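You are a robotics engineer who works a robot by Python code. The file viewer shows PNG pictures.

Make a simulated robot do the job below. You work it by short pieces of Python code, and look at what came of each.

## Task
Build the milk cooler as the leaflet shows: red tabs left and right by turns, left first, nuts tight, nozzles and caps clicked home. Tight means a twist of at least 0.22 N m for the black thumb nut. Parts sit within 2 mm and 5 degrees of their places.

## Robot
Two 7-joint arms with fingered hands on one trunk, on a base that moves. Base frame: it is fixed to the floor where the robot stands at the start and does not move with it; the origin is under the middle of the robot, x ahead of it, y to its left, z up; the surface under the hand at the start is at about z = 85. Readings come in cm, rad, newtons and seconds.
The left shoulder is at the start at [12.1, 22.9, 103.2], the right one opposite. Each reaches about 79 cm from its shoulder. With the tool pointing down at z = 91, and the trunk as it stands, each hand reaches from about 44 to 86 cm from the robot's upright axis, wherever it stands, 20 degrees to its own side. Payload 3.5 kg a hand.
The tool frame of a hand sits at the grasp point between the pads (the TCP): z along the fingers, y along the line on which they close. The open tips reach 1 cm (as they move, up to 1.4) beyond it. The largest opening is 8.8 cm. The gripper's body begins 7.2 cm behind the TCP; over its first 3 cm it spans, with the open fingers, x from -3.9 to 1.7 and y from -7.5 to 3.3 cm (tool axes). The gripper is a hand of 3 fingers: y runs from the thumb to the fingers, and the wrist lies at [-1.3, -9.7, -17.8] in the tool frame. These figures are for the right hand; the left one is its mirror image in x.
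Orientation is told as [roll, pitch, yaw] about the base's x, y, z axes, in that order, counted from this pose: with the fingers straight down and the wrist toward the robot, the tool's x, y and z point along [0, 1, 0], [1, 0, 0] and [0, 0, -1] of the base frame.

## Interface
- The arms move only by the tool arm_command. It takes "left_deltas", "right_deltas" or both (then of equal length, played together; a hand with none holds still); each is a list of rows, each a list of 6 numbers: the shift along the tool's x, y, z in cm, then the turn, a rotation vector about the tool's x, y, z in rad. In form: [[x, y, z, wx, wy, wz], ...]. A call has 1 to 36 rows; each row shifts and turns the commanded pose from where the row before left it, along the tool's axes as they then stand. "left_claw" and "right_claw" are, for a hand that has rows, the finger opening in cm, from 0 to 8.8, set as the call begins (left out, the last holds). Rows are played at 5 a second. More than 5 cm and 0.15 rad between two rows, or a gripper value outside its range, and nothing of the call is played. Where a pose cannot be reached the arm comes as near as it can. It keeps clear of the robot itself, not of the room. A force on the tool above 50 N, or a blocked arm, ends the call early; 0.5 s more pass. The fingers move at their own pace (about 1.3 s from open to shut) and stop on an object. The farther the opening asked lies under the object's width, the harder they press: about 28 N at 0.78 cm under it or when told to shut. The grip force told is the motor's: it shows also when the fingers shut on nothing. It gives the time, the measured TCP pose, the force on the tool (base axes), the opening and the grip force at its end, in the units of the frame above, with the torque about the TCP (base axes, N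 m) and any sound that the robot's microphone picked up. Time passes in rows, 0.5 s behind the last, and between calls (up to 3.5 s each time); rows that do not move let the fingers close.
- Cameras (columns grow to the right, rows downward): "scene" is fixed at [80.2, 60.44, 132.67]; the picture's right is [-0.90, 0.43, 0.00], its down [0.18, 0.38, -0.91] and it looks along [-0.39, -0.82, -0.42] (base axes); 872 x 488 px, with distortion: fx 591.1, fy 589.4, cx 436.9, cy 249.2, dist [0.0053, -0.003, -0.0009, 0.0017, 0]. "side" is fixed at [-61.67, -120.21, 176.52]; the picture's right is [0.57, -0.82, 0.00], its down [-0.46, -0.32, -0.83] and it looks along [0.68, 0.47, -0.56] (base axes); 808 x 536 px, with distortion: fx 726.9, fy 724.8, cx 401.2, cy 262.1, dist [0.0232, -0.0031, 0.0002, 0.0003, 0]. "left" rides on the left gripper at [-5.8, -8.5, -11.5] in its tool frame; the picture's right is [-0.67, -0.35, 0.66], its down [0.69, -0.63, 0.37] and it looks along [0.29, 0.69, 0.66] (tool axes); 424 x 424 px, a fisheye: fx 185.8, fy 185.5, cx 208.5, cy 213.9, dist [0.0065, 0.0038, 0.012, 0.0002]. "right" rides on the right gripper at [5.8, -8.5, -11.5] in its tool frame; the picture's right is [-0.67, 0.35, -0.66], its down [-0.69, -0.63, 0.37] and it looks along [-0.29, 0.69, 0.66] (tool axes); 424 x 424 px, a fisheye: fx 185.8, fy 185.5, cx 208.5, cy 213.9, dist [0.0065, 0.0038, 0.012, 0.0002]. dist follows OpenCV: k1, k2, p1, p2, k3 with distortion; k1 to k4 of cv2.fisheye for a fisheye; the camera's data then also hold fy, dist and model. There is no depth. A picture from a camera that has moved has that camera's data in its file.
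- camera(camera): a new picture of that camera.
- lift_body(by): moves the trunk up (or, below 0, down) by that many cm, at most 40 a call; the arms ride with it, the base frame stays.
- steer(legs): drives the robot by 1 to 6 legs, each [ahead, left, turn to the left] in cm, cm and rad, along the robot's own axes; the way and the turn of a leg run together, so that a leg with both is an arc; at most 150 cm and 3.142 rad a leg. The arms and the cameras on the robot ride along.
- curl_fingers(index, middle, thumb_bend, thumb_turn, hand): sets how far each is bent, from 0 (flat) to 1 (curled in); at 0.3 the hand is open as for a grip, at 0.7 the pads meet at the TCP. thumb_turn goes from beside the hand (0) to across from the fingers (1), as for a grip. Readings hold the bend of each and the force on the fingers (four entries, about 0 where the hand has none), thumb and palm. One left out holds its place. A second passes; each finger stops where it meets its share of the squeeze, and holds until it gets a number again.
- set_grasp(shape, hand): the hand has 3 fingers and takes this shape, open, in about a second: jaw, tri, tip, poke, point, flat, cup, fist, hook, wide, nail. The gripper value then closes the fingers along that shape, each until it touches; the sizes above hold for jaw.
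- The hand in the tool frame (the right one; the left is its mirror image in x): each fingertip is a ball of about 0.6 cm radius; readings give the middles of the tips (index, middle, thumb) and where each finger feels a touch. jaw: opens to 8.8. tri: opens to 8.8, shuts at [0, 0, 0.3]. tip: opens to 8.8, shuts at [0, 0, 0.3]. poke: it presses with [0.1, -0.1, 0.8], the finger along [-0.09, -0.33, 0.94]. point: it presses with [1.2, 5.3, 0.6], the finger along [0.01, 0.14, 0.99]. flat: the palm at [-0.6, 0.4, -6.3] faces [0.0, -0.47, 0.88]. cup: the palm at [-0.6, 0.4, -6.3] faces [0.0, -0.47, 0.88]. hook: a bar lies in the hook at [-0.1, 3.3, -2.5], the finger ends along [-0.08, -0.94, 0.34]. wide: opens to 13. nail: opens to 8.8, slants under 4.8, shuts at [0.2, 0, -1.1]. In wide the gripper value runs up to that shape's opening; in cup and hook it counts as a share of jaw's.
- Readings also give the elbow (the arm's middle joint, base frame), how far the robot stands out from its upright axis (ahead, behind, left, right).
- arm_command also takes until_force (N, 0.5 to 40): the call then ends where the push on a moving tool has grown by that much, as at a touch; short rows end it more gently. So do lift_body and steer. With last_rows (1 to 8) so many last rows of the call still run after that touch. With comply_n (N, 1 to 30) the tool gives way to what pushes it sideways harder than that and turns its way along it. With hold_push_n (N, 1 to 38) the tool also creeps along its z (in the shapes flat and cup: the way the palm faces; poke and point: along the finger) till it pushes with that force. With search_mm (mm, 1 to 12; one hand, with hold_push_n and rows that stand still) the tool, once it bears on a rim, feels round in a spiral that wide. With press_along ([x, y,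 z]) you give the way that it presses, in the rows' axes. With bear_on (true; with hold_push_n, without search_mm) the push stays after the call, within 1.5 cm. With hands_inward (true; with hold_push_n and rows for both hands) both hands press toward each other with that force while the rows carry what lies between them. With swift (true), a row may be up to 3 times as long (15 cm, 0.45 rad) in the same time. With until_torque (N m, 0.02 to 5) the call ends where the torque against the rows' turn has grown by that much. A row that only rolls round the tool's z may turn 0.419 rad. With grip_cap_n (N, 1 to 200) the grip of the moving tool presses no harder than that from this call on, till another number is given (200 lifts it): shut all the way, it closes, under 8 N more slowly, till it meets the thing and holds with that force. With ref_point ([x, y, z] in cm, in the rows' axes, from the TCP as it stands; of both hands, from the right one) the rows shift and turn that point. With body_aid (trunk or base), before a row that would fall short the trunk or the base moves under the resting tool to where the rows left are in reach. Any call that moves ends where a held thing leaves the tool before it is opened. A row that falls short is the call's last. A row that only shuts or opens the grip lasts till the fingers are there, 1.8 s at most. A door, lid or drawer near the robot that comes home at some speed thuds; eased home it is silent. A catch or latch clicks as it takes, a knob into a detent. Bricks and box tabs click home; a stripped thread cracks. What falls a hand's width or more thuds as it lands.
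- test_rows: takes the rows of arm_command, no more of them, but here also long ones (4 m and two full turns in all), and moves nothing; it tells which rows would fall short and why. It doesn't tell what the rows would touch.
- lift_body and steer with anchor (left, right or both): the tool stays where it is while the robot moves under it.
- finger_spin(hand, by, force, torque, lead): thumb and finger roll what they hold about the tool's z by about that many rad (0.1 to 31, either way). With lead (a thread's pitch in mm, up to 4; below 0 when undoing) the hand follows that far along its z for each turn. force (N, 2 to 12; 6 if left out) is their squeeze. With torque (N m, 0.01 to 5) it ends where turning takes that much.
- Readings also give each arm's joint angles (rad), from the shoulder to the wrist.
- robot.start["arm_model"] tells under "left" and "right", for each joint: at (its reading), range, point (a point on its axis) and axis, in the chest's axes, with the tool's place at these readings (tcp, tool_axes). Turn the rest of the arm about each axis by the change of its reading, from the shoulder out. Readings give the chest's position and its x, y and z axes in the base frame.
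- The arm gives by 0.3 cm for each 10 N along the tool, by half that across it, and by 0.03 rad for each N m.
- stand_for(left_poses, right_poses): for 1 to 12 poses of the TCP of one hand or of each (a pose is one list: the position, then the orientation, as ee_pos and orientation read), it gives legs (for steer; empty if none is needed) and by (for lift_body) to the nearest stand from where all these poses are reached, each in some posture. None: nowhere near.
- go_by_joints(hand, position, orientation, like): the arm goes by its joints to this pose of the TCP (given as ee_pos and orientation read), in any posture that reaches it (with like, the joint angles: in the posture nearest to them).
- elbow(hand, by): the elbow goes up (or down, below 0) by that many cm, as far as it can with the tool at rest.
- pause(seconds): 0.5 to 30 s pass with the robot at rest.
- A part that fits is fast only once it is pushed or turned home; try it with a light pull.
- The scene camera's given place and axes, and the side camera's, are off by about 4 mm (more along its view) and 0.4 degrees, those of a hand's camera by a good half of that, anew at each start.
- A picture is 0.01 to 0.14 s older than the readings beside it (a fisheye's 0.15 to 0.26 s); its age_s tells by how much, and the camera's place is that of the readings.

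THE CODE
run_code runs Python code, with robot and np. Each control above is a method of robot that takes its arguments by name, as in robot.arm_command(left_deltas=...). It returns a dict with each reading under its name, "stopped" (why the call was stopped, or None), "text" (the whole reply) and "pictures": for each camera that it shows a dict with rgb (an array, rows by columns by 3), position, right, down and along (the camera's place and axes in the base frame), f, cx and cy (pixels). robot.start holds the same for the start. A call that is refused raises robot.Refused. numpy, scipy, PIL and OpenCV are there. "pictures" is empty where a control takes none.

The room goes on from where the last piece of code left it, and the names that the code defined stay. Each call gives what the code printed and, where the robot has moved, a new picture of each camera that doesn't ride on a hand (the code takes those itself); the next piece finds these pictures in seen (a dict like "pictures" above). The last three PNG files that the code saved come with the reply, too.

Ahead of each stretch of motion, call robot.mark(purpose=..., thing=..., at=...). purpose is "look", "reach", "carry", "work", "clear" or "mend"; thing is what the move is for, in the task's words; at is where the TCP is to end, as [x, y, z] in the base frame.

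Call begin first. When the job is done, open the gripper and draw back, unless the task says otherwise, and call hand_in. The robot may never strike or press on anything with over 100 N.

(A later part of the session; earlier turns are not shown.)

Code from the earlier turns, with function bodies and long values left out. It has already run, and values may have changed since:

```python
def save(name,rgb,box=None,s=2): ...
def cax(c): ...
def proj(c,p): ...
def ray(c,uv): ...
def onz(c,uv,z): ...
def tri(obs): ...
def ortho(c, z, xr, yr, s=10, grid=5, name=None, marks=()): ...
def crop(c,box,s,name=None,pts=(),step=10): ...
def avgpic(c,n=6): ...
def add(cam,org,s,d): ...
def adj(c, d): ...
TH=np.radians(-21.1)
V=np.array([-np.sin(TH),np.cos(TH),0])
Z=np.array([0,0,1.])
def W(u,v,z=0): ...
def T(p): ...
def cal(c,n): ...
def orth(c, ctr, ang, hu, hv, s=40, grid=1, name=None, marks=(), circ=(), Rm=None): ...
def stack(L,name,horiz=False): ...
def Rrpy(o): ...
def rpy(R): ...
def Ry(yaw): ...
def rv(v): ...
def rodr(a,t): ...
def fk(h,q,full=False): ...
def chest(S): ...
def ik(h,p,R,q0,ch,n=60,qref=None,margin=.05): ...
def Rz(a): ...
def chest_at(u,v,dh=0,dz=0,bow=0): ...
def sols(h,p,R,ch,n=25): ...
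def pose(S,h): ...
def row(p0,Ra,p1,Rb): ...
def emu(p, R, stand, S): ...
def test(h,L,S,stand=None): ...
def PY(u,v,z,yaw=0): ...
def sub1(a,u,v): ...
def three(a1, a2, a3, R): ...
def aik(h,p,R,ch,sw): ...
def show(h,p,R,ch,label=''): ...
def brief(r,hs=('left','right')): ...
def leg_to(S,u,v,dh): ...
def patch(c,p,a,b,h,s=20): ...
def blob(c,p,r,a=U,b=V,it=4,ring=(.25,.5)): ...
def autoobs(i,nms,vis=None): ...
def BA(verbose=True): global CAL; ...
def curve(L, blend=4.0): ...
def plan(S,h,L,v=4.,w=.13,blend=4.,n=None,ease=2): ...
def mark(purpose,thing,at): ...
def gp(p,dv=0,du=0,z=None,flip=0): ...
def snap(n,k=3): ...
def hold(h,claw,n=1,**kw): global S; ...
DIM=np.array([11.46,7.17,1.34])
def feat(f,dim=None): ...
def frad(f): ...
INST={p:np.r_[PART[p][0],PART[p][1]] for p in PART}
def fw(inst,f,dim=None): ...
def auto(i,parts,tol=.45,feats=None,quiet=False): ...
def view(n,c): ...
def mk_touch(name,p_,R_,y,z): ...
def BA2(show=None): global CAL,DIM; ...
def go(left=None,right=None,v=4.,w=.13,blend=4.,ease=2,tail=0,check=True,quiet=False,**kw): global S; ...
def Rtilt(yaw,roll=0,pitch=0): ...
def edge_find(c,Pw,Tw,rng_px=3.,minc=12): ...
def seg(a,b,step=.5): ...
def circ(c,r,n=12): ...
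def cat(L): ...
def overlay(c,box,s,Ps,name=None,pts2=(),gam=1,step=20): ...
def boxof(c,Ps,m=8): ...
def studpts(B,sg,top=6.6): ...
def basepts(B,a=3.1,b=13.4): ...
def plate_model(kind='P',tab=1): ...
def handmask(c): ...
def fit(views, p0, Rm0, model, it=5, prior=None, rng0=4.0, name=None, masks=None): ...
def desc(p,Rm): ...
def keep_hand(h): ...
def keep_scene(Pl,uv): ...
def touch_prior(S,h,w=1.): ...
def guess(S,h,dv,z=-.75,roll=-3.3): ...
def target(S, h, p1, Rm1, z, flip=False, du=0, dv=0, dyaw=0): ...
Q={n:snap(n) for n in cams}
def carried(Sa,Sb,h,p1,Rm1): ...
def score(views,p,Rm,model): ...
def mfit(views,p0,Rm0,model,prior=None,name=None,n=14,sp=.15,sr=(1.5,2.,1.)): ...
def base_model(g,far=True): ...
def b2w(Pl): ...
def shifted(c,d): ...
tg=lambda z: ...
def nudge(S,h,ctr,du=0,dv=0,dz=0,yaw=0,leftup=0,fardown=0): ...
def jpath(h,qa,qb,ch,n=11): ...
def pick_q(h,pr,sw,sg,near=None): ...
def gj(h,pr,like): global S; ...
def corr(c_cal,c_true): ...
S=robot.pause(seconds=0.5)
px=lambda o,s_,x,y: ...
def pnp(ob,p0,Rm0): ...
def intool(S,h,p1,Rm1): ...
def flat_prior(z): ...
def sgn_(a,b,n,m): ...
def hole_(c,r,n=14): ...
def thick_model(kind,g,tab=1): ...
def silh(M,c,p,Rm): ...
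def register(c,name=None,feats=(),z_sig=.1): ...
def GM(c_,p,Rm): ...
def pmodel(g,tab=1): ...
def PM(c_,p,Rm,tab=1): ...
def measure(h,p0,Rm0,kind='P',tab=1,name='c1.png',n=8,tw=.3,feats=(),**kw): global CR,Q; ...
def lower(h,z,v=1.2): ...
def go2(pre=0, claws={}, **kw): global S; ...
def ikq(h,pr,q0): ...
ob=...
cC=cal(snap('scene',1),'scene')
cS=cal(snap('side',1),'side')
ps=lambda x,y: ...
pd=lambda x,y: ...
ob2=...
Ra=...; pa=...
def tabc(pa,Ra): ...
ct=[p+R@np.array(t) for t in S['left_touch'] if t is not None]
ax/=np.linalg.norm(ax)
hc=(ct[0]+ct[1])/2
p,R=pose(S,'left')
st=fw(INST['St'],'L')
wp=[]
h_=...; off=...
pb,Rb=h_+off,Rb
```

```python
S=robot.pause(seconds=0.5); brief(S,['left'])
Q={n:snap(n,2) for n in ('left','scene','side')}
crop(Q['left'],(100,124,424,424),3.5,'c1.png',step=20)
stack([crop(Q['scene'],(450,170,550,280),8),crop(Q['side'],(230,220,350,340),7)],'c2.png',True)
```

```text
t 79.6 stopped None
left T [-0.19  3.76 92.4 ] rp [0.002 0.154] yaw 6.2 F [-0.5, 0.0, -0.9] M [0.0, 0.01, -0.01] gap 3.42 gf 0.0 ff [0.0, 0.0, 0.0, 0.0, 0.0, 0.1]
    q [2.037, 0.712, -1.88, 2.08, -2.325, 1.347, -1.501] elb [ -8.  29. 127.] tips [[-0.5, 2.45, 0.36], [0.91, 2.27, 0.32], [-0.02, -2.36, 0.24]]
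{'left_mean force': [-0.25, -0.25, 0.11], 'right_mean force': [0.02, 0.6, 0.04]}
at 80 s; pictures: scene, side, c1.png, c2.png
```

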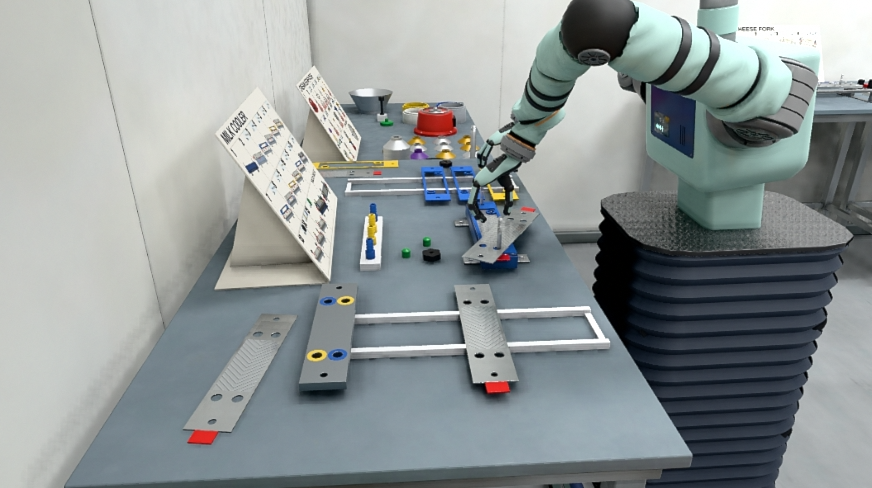

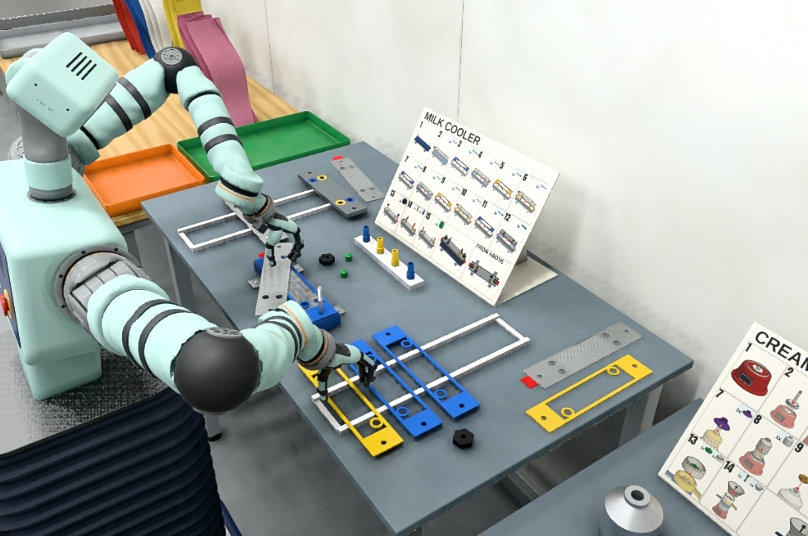

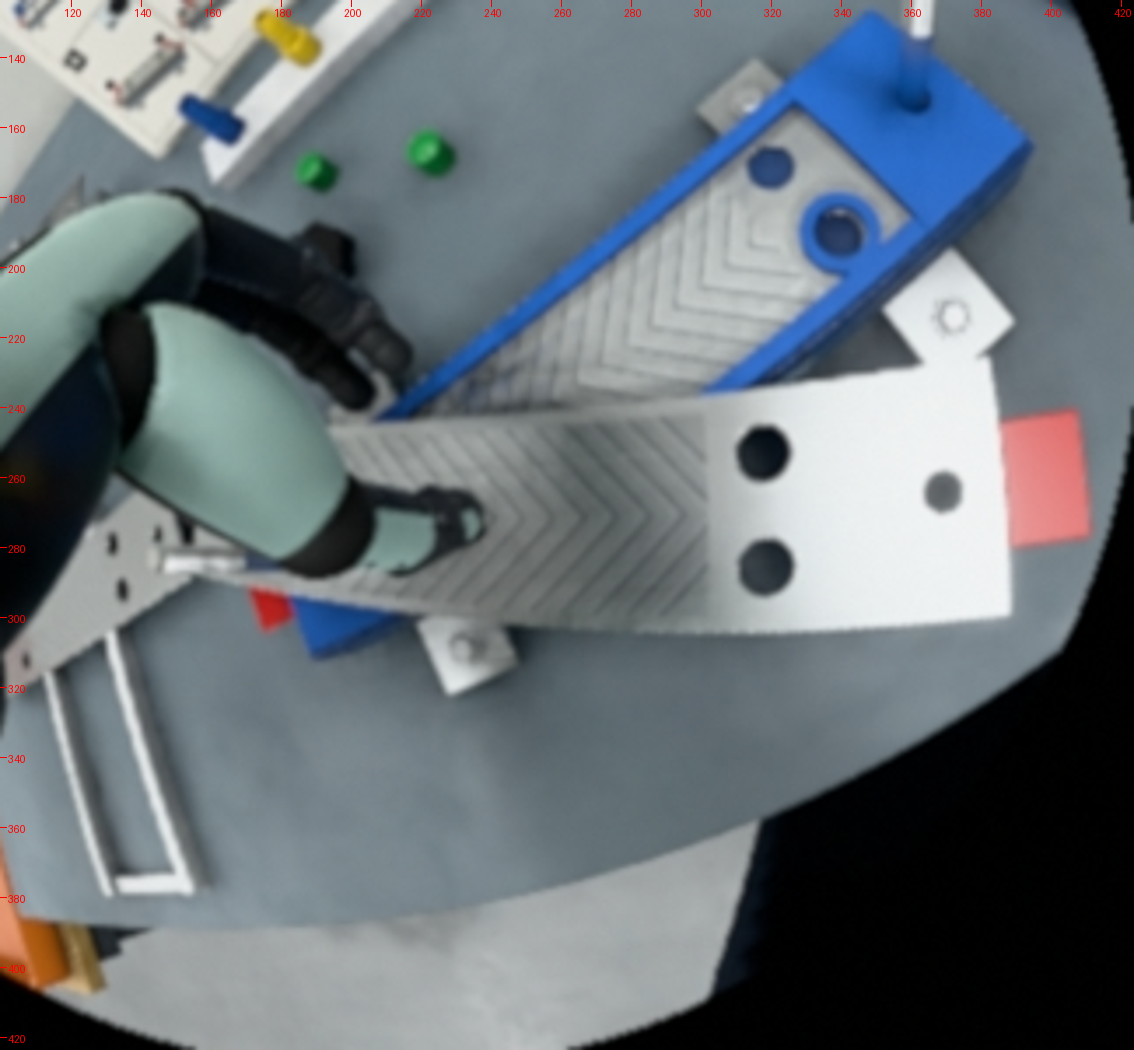

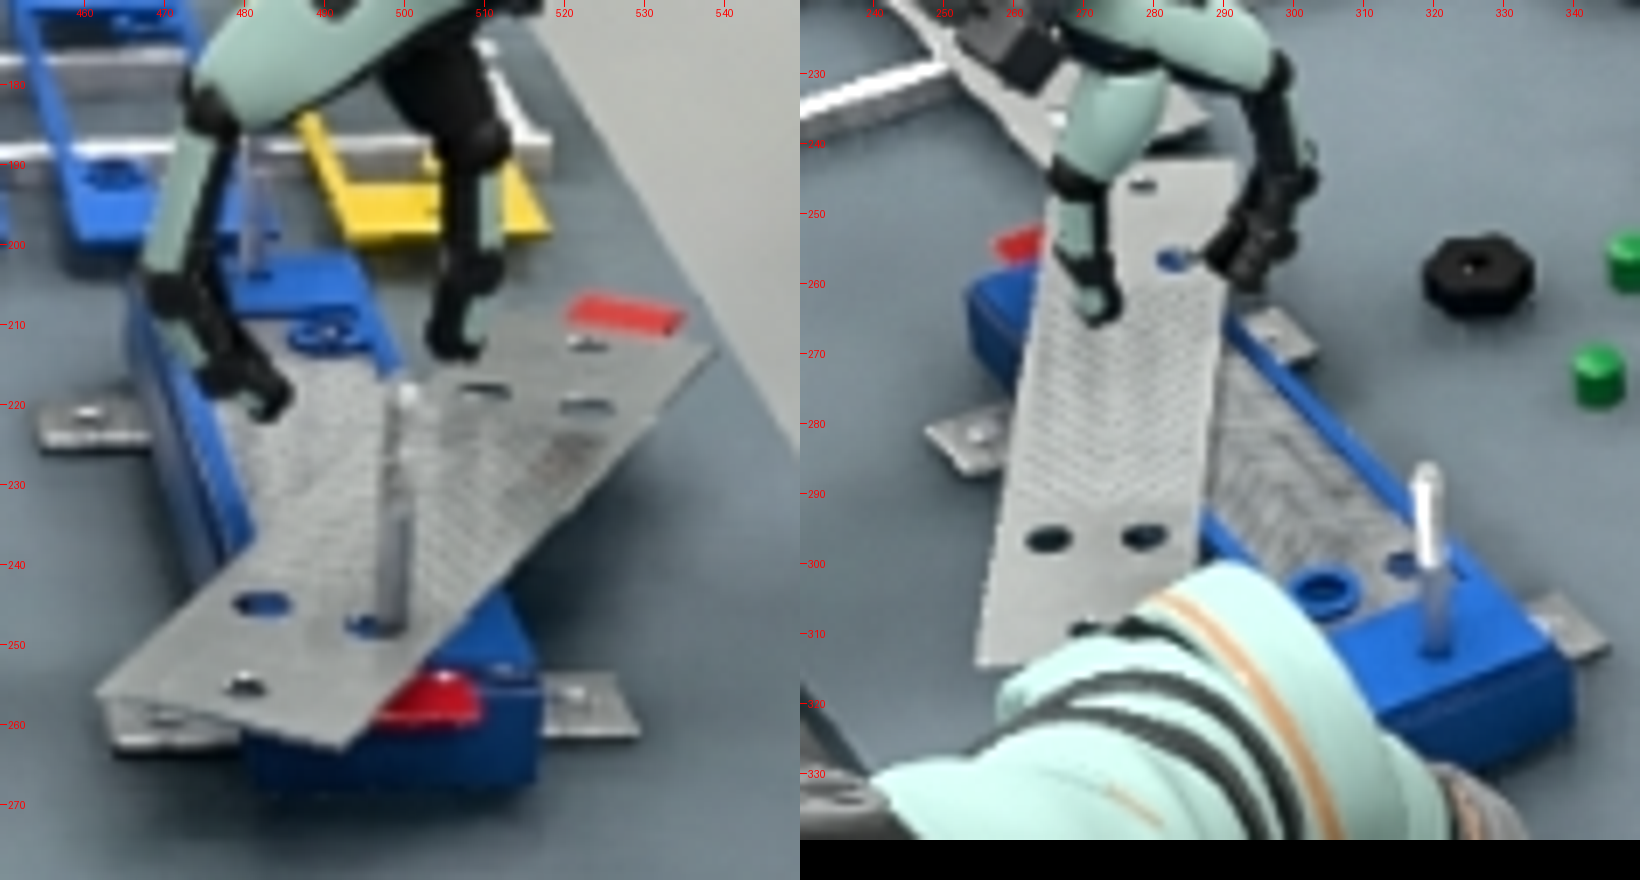

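```python
CR=register(cal(Q['left'],'left'),feats=[]); cC=cal(Q['scene'],'scene'); cS=cal(Q['side'],'side')
pl=lambda x,y:px((100,124),3.5,x,y); ps=lambda x,y:px((450,170),8,x,y); pd=lambda x,y:px((230,220),7,x-800,y)
ob=[(CR,(0,-DIM[0],0),pl(943,492)),(CR,(DIM[2],-DIM[1],0),pl(764,452)),(CR,(-DIM[2],-DIM[1],0),pl(766,566)),(cC,(0,DIM[0],0),ps(245,686)),(cC,(DIM[2],DIM[1],0),ps(263,604)),(cS,(0,DIM[0],0),pd(1143,186)),(cS,(DIM[2],-DIM[1],0),pd(1145,537)),(cS,(-DIM[2],-DIM[1],0),pd(1049,539))]
pa,Ra=pnp(ob,W(-3,4.7,88.5),Rz(TH-.6)); desc(pa,Ra)
pa,Ra=mfit([(CR,1,lambda P_,uv:P_[:,1]<0),(cC,1,None),(cS,1,None)],pa,Ra,PM(CR,pa,Ra,-1),None,'c1.png',n=3,sp=.05,sr=(.3,.3,.3))
print('stud in plate',Ra.T@(fw(INST['St'],'L')-pa),'edges',T(pa+2.9*Ra[:,0]),T(pa-2.9*Ra[:,0]))
```

```text
camera shift u,v,z -0.078 0.058 0.004 rot mrad [0.2 0.7 1.9] 41 0
pnp 0.2
centre [-2.091  4.484 88.637] holes [ 3.704 14.402 88.692] [-7.885 -5.433 88.582] yaw -30.30  left-up 0.27  far-down 1.25
scores [386, 386, 386]
centre [-2.12   4.506 88.588] holes [ 3.656 14.435 88.597] [-7.896 -5.423 88.578] yaw -30.19  left-up 0.05  far-down -0.61
fit 0.2 [96, 193, 190]
stud in plate [-1.512  7.061  6.074] edges [ 0.386  3.048 88.619] [-4.627  5.964 88.557]
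at 80 s; pictures: c1.png
```

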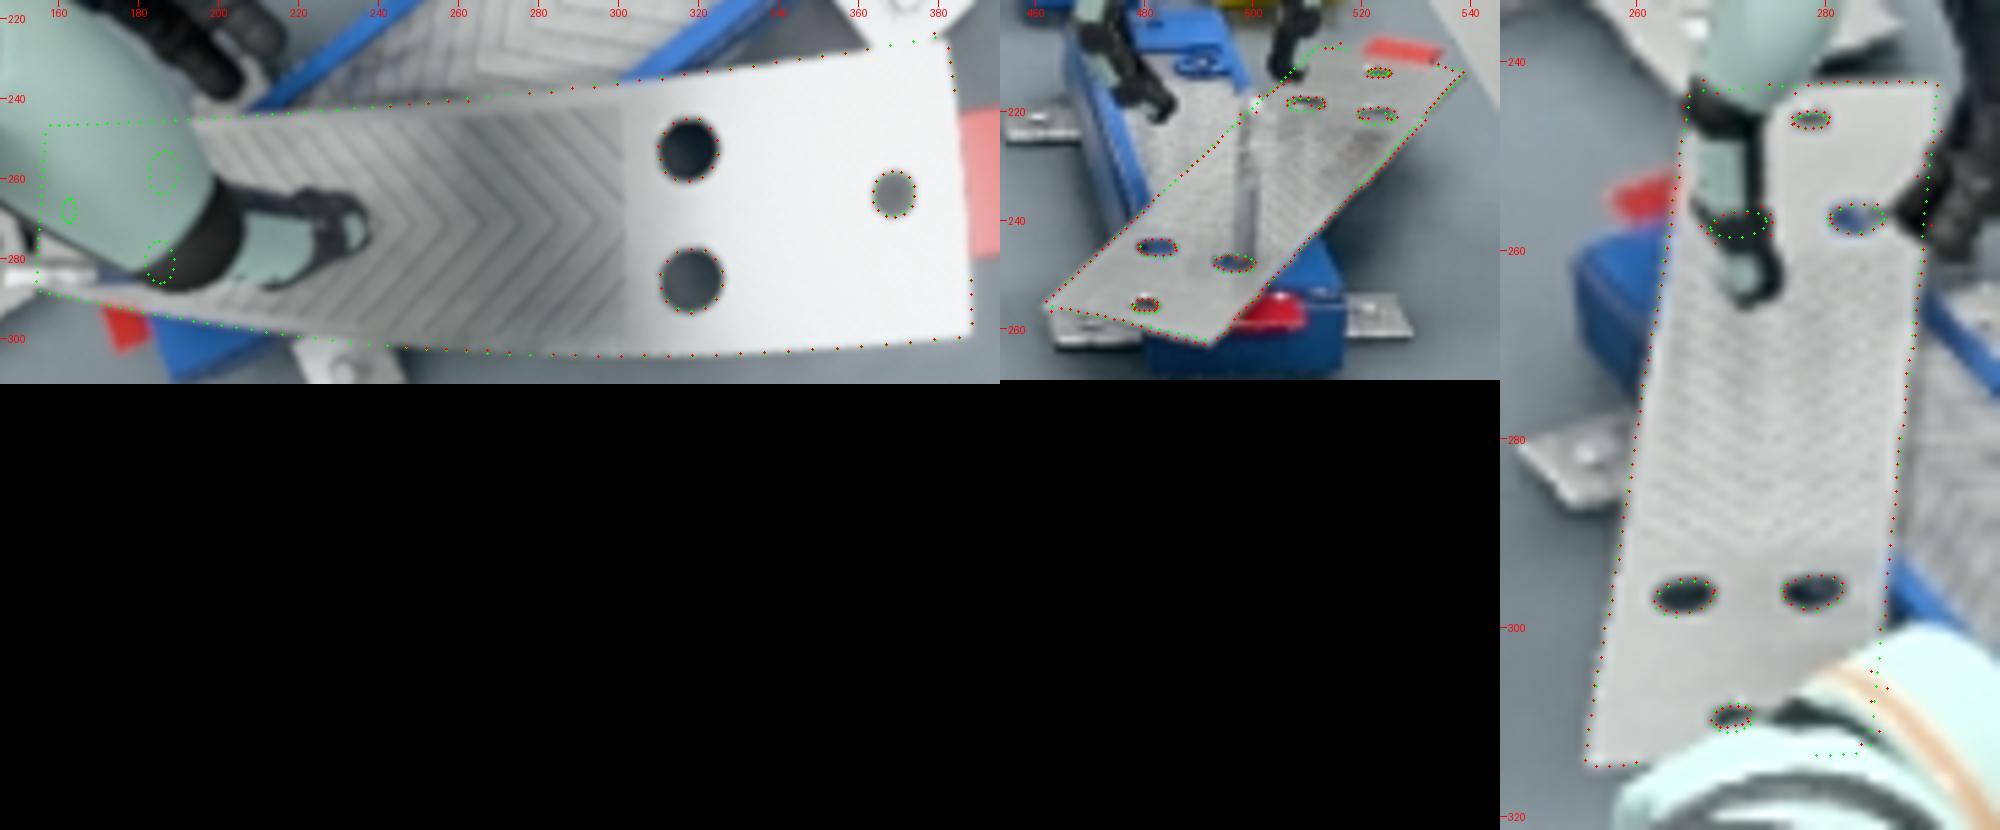

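```python
t=(pa+np.array([0,0,3.3]),Rtilt(-30.2,0)); mark('mend','second plate',t[0])
go(left=[t],v=2,w=.12,ease=1)
S=robot.set_grasp(shape='nail',hand='left'); brief(S,['left']); print(S['left_bend'])
cN0=snap('scene',2)
hold('left',6.4,n=2,grip_cap_n=10); print(S['left_bend'])
stack([crop(cN0,(455,170,535,235),10),crop(snap('scene',2),(455,170,535,235),10)],'c2.png',True)
c=snap('left',2); c['rgb']=(255*(c['rgb']/255.)**.6).astype(np.uint8); crop(c,(140,170,280,320),7,'c1.png')
crop(snap('side',2),(245,215,325,295),10,'c3.png')
```

```text
rows 7
t 81.9 stopped None
left T [-2.07  4.7  91.91] rp [ 0.002 -0.001] yaw -30.12 F [0.4, 0.7, 0.5] M [0.03, 0.04, 0.03] gap 3.45 gf 0.1 ff [0.1, 0.1, 0.1, 0.0, 0.0, 0.1]
    q [1.995, 0.885, -1.965, 2.288, -2.681, 1.012, -1.695] elb [-10.  34. 127.] tips [[-0.5, 2.45, 0.36], [0.91, 2.27, 0.32], [-0.02, -2.36, 0.24]]
{"left joints allow a turn about the tool's z of": [3.142, -5.934]}
t 82.8 stopped None
left T [-2.07  4.7  91.92] rp [ 0.003 -0.001] yaw -29.95 F [0.3, -0.1, -0.2] M [-0.01, 0.0, -0.01] gap 7.77 gf 0.0 ff [0.0, 0.0, 0.1, 0.1, 0.0, 0.1]
    q [1.995, 0.885, -1.965, 2.286, -2.681, 1.012, -1.693] elb [-10.  34. 127.] tips [[-0.08, 4.9, 0.25], [0.85, -0.27, -3.78], [0.08, -4.85, 0.21]]
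[0.32, 0.91, 0.34, 0.98]
t 84.2 stopped None
left T [-2.07  4.7  91.92] rp [ 0.003 -0.001] yaw -29.95 F [-0.6, -0.3, 1.0] M [0.02, 0.0, -0.01] gap 6.31 gf 0.1 ff [0.0, 0.0, 0.1, 0.0, 0.1, 0.0]
    q [1.995, 0.885, -1.965, 2.286, -2.681, 1.012, -1.693] elb [-10.  34. 127.] tips [[0.03, 3.8, -0.24], [0.83, -0.4, -3.95], [0.14, -3.77, -0.21]]
{'left_mean force': [0.11, -0.11, -0.09], 'right_mean force': [-0.04, -0.26, 0.08], "left joints allow a turn about the tool's z of": [3.142, -5.934]}
[0.43, 0.93, 0.38, 1.0]
at 84 s; pictures: scene, side, c2.png, c1.png, c3.png
```

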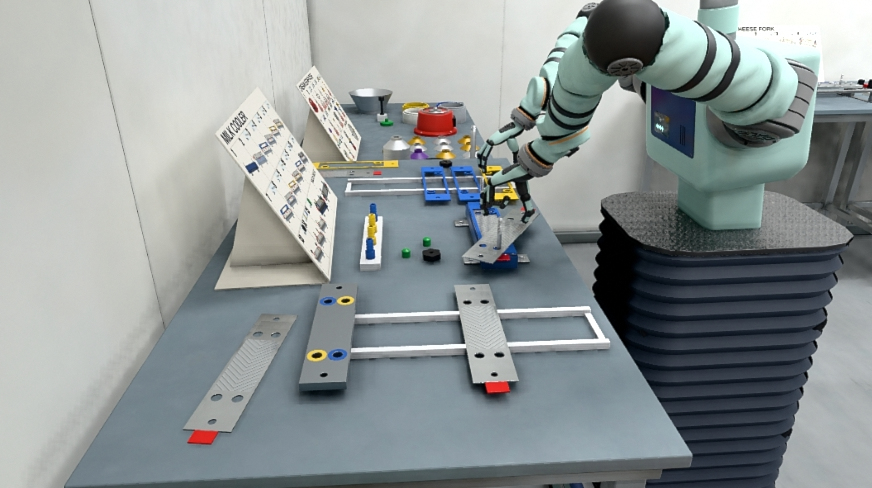

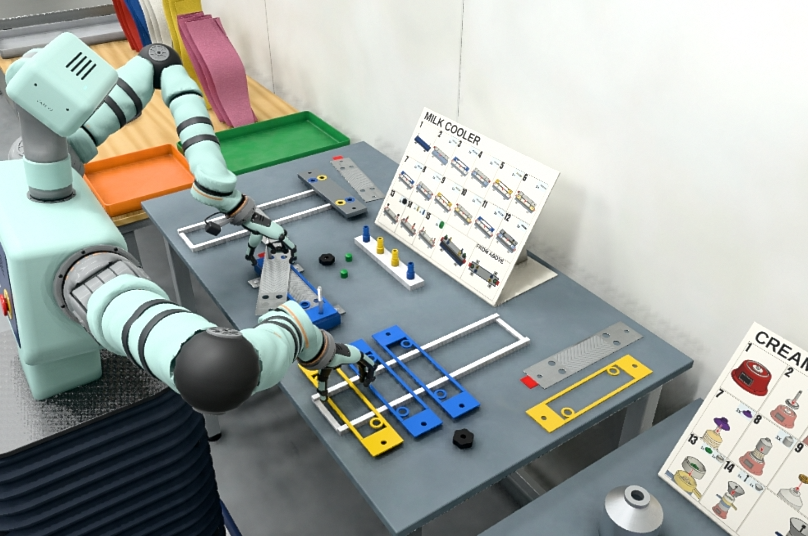

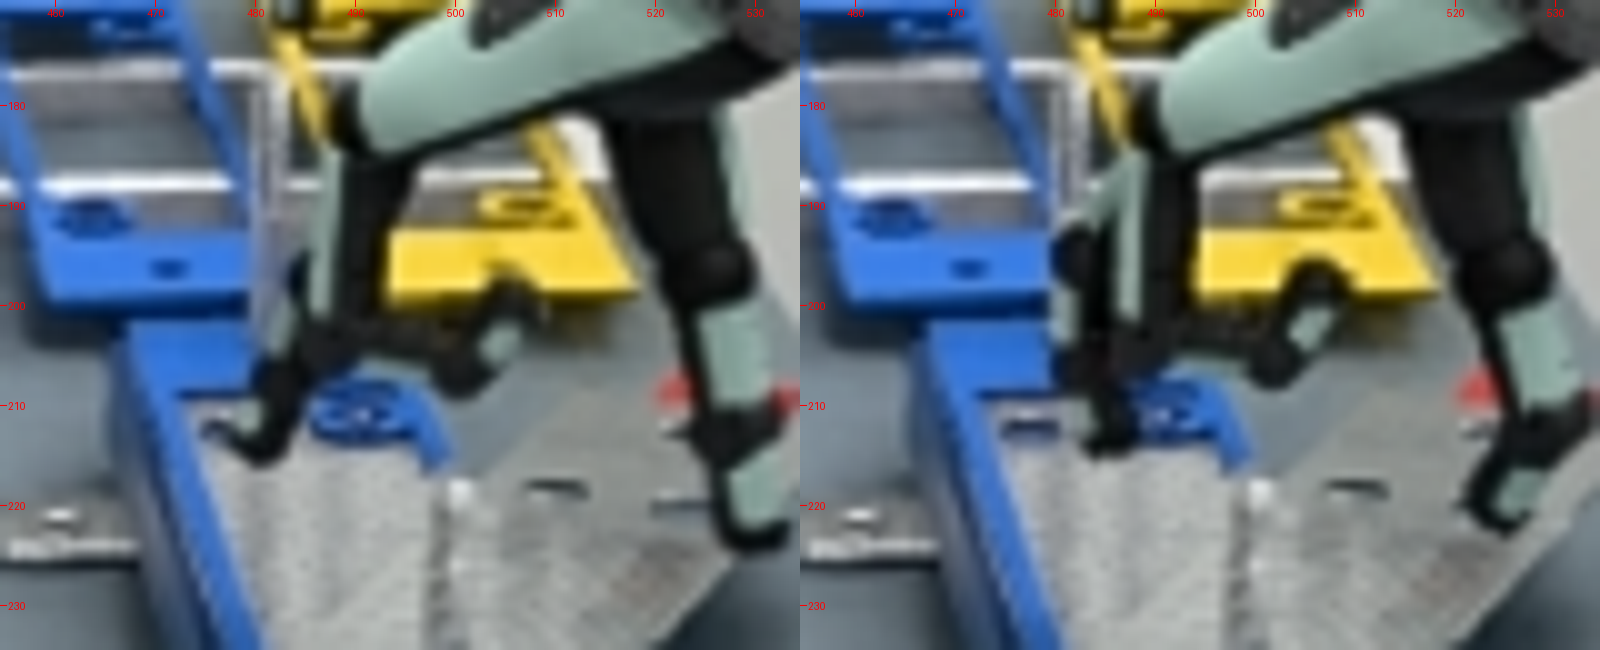

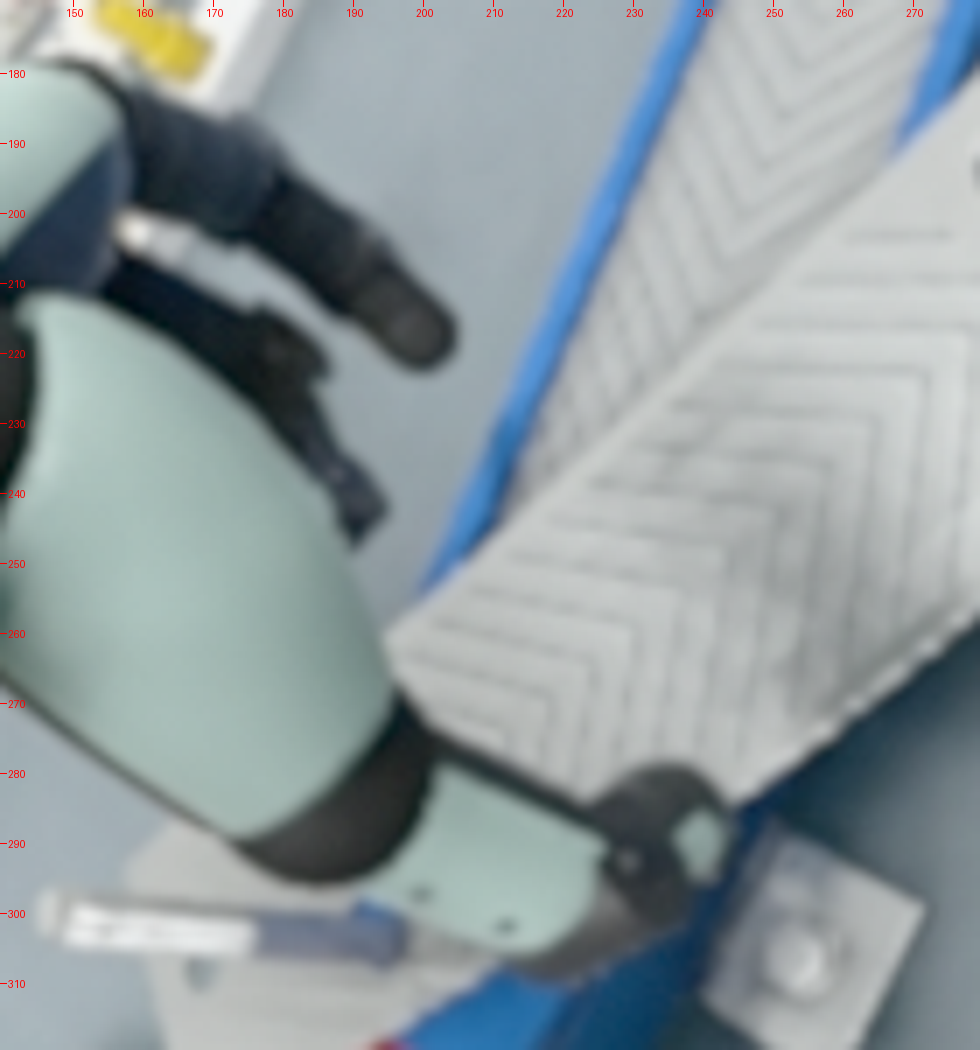

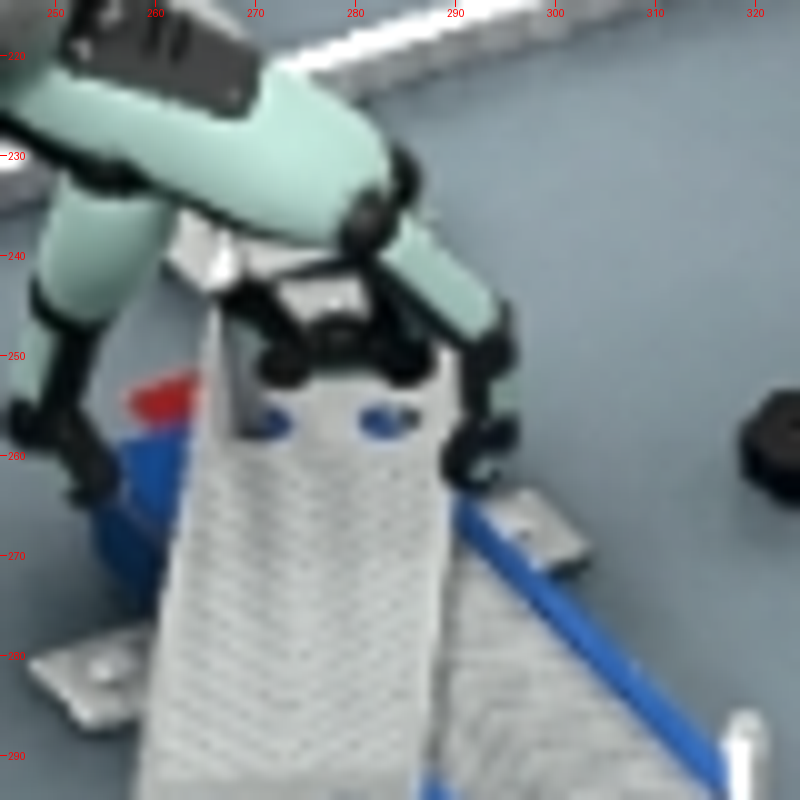

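```python
hold('left',4.9,n=2); print(S['left_bend'])
p,R=pose(S,'left'); tips=[p+R@np.array(t) for t in S['left_fingertips']]
def gam(c,g): e=dict(c); e['rgb']=(255*(c['rgb']/255.)**g).astype(np.uint8); return e
cS=cal(snap('side',3),'side'); cC=cal(snap('scene',3),'scene')
stack([crop(gam(cC,.6),(475,190,535,230),14,pts=tips,step=5),crop(gam(cS,.6),(245,240,300,280),14,pts=tips,step=5)],'c2.png',True)
crop(gam(cal(snap('left',3),'left'),.5),(170,190,260,310),9,'c1.png',pts=tips)
```

```text
t 85.2 stopped None
left T [-2.07  4.7  91.92] rp [ 0.003 -0.001] yaw -29.95 F [0.7, 0.0, 0.3] M [-0.01, 0.02, 0.02] gap 4.93 gf 0.0 ff [0.0, 0.0, 0.0, 0.0, 0.1, 0.1]
    q [1.995, 0.885, -1.965, 2.286, -2.681, 1.012, -1.693] elb [-10.  34. 127.] tips [[0.06, 3.1, -1.02], [0.81, -0.33, -4.09], [-0.03, -3.14, -1.08]]
{'left_mean force': [0.01, -0.03, 0.1], 'right_mean force': [0.08, 0.04, -0.02], "left joints allow a turn about the tool's z of": [3.142, -5.934]}
[0.54, 0.93, 0.38, 1.0]
at 85 s; pictures: scene, side, c2.png, c1.png
```

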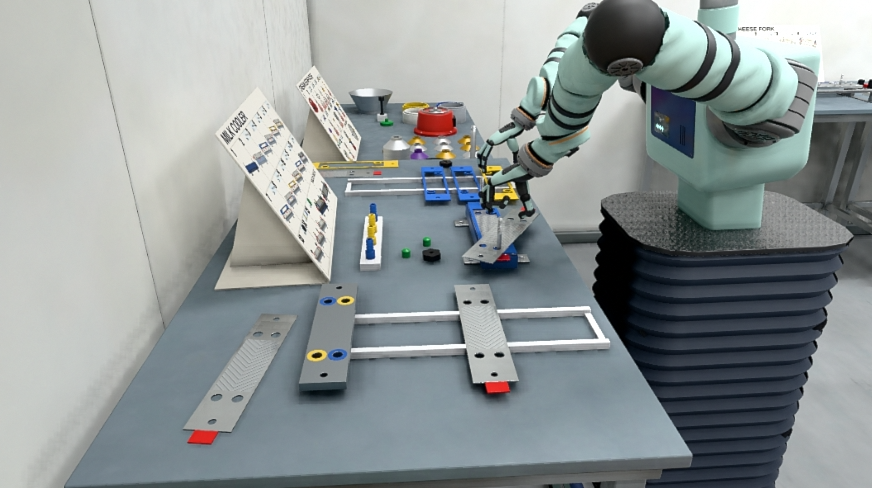

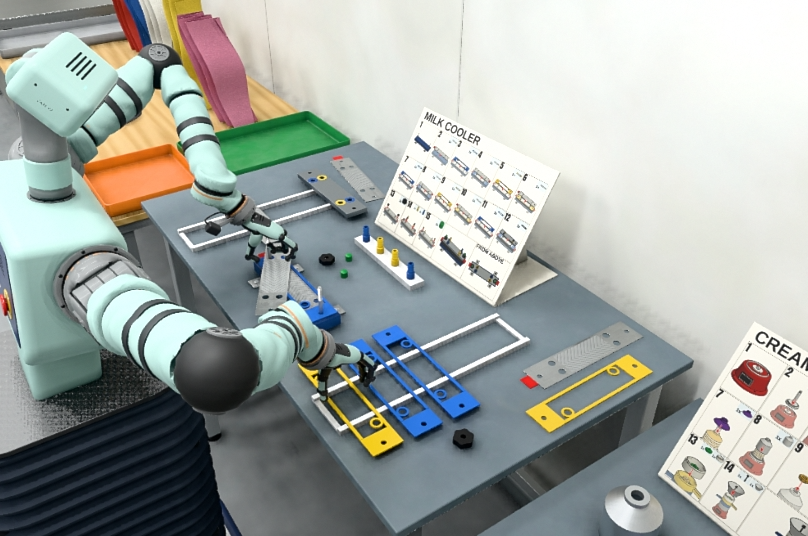

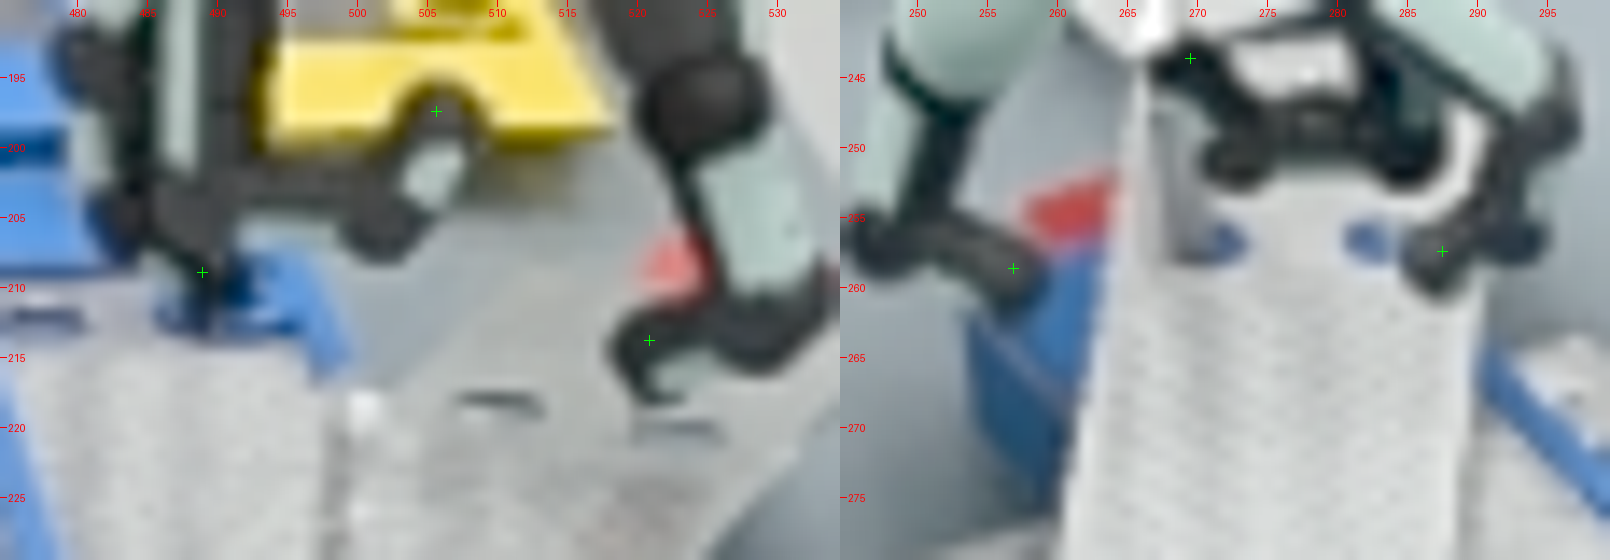

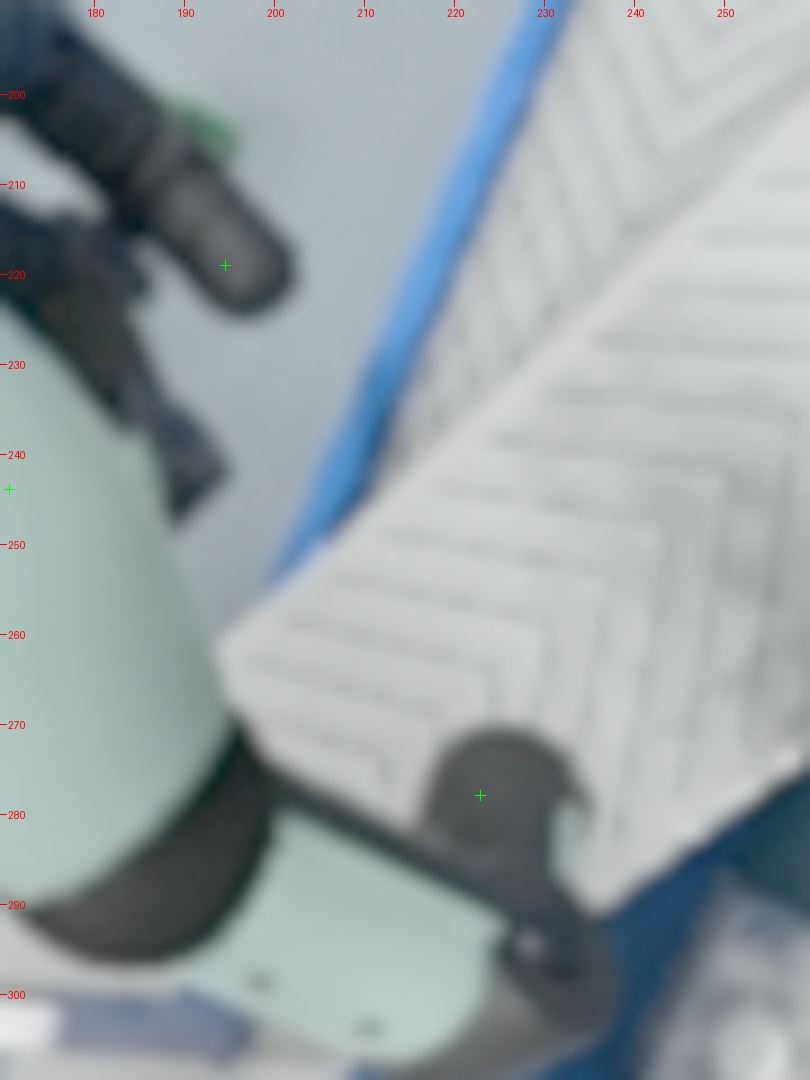

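```python
cl=cal(snap('left',3),'left')
pr_,Rr_=mfit([(cl,1,keep_hand('left'))],pa,Ra,PM(cl,pa,Ra,-1),flat_prior(88.59),None,n=3,sp=.05,sr=(.3,.3,.3)); intool(S,'left',pr_,Rr_)
q=pr_-.2*Rr_[:,1]; yw=np.degrees(np.arctan2(Rr_[1,0],Rr_[0,0])-TH)
a=(np.r_[q[:2],89.3],Rtilt(yw)); b=(np.r_[q[:2],87.9],Rtilt(yw)); mark('mend','second plate',b[0])
go(left=[a],v=1.5,ease=1,left_claw=5.25)
go(left=[b],v=.2,ease=0,until_force=2.5)
```

```text
scores [127, 127, 127]
centre [-1.964  4.508 88.531] holes [ 3.813 14.436 88.552] [-7.742 -5.42  88.51 ] yaw -30.20  left-up 0.11  far-down 0.07
fit 0.17 [150]
in tool: centre [-0.123  0.185  3.389] long axis [1.    0.004 0.001] across [-0.004  1.     0.002]
rows 3
t 86.2 stopped None
left T [-1.98  4.34 89.19] rp [-0.004 -0.001] yaw -30.47 F [-0.7, 0.2, -0.6] M [0.0, 0.02, -0.02] gap 5.15 gf 0.1 ff [0.1, 0.0, 0.0, 0.0, 0.1, 0.0]
    q [1.92, 0.845, -1.974, 2.251, -2.772, 1.018, -1.665] elb [ -9.  33. 124.] tips [[-0.05, 3.28, -0.73], [0.81, -0.33, -4.09], [0.04, -3.29, -0.9]]
{"left joints allow a turn about the tool's z of": [2.967, -5.934]}
rows 7
t 88.5 stopped stopped in row 7 (left hand): the force on the tool changed by as much as was asked; the commanded pose now lies on the row's line, as far along as the tool got
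left T [-2.17  4.26 88.17] rp [0.002 0.003] yaw -30.12 F [-0.1, 0.2, 2.0] M [0.07, 0.01, 0.01] gap 5.16 gf 0.1 ff [1.0, 0.0, 0.0, 0.0, 1.5, 0.0]
    q [1.892, 0.824, -1.981, 2.239, -2.805, 1.035, -1.653] elb [ -8.  33. 124.] tips [[-0.05, 3.28, -0.73], [0.81, -0.33, -4.09], [-0.09, -3.29, -0.89]]
{'left_touch': [[-0.05, 2.97, -0.44], None, [-0.08, -2.91, -0.53]], "left joints allow a turn about the tool's z of": [2.967, -5.934], 'stopped in row 7 (left hand)': "the force on the tool changed by as much as was asked; the commanded pose now lies on the row's line, as far along as the tool got"}
at 89 s; pictures: scene, side
```

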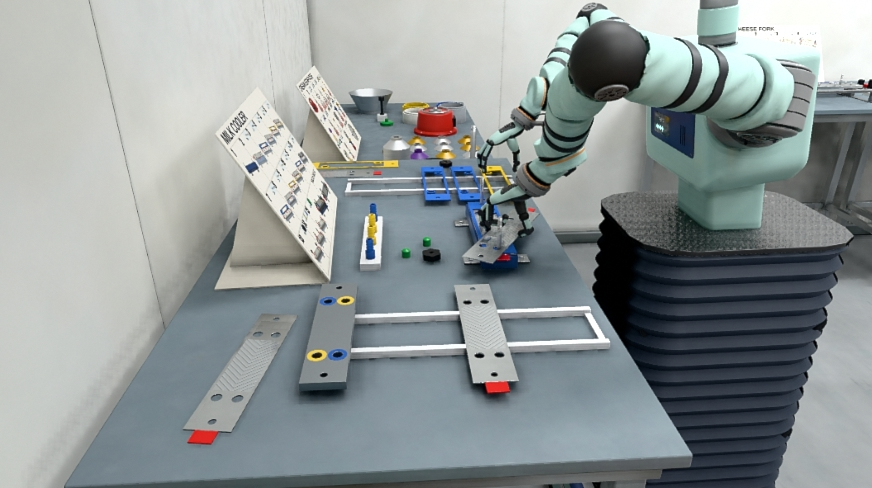

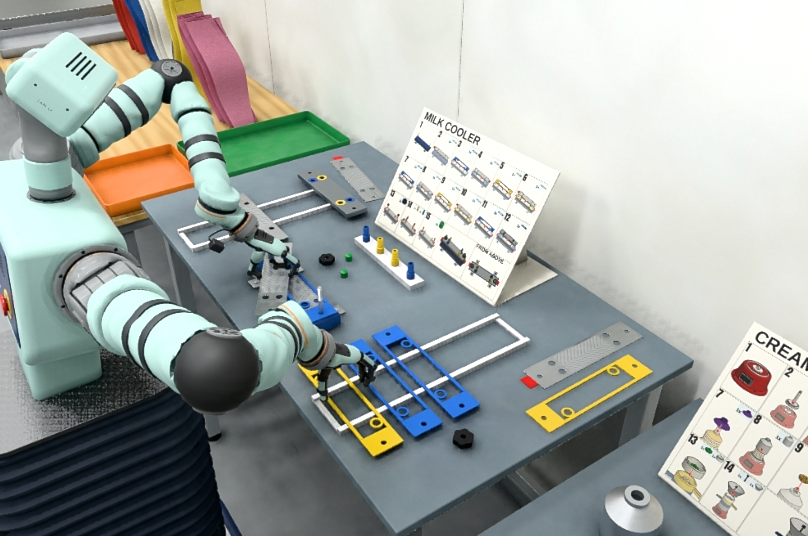

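```python
hold('left',3.0,n=2,grip_cap_n=10,hold_push_n=3); print(S['left_bend'])
p,R=pose(S,'left'); tips=[p+R@np.array(t) for t in S['left_fingertips']]
cS=cal(snap('side',2),'side'); cC=cal(snap('scene',2),'scene')
stack([crop(gam(cC,.6),(470,200,540,250),11,pts=tips,step=5),crop(gam(cS,.6),(240,250,305,300),11,pts=tips,step=5)],'c2.png',True)
crop(gam(cal(snap('left',2),'left'),.6),(150,180,290,320),6,'c1.png',pts=tips)
```

```text
t 89.3 stopped None
left T [-2.25  4.27 88.21] rp [0.002 0.002] yaw -30.12 F [-0.1, 0.8, 2.3] M [-0.07, -0.03, 0.05] gap 5.08 gf 6.0 ff [4.4, 0.0, 0.0, 0.0, 4.7, 0.1]
    q [1.892, 0.824, -1.981, 2.241, -2.806, 1.038, -1.651] elb [ -8.  33. 124.] tips [[0.04, 3.11, -0.79], [0.83, -0.27, -4.38], [-0.1, -3.23, -0.85]]
{'left_mean force': [-0.75, 0.19, 3.36], 'left_touch': [[0.08, 2.9, -0.41], None, [0.09, -2.92, -0.31]], 'right_mean force': [0.12, 0.04, -0.08], "left joints allow a turn about the tool's z of": [2.967, -5.934]}
[0.53, 0.96, 0.38, 1.0]
at 89 s; pictures: scene, side, c2.png, c1.png
```

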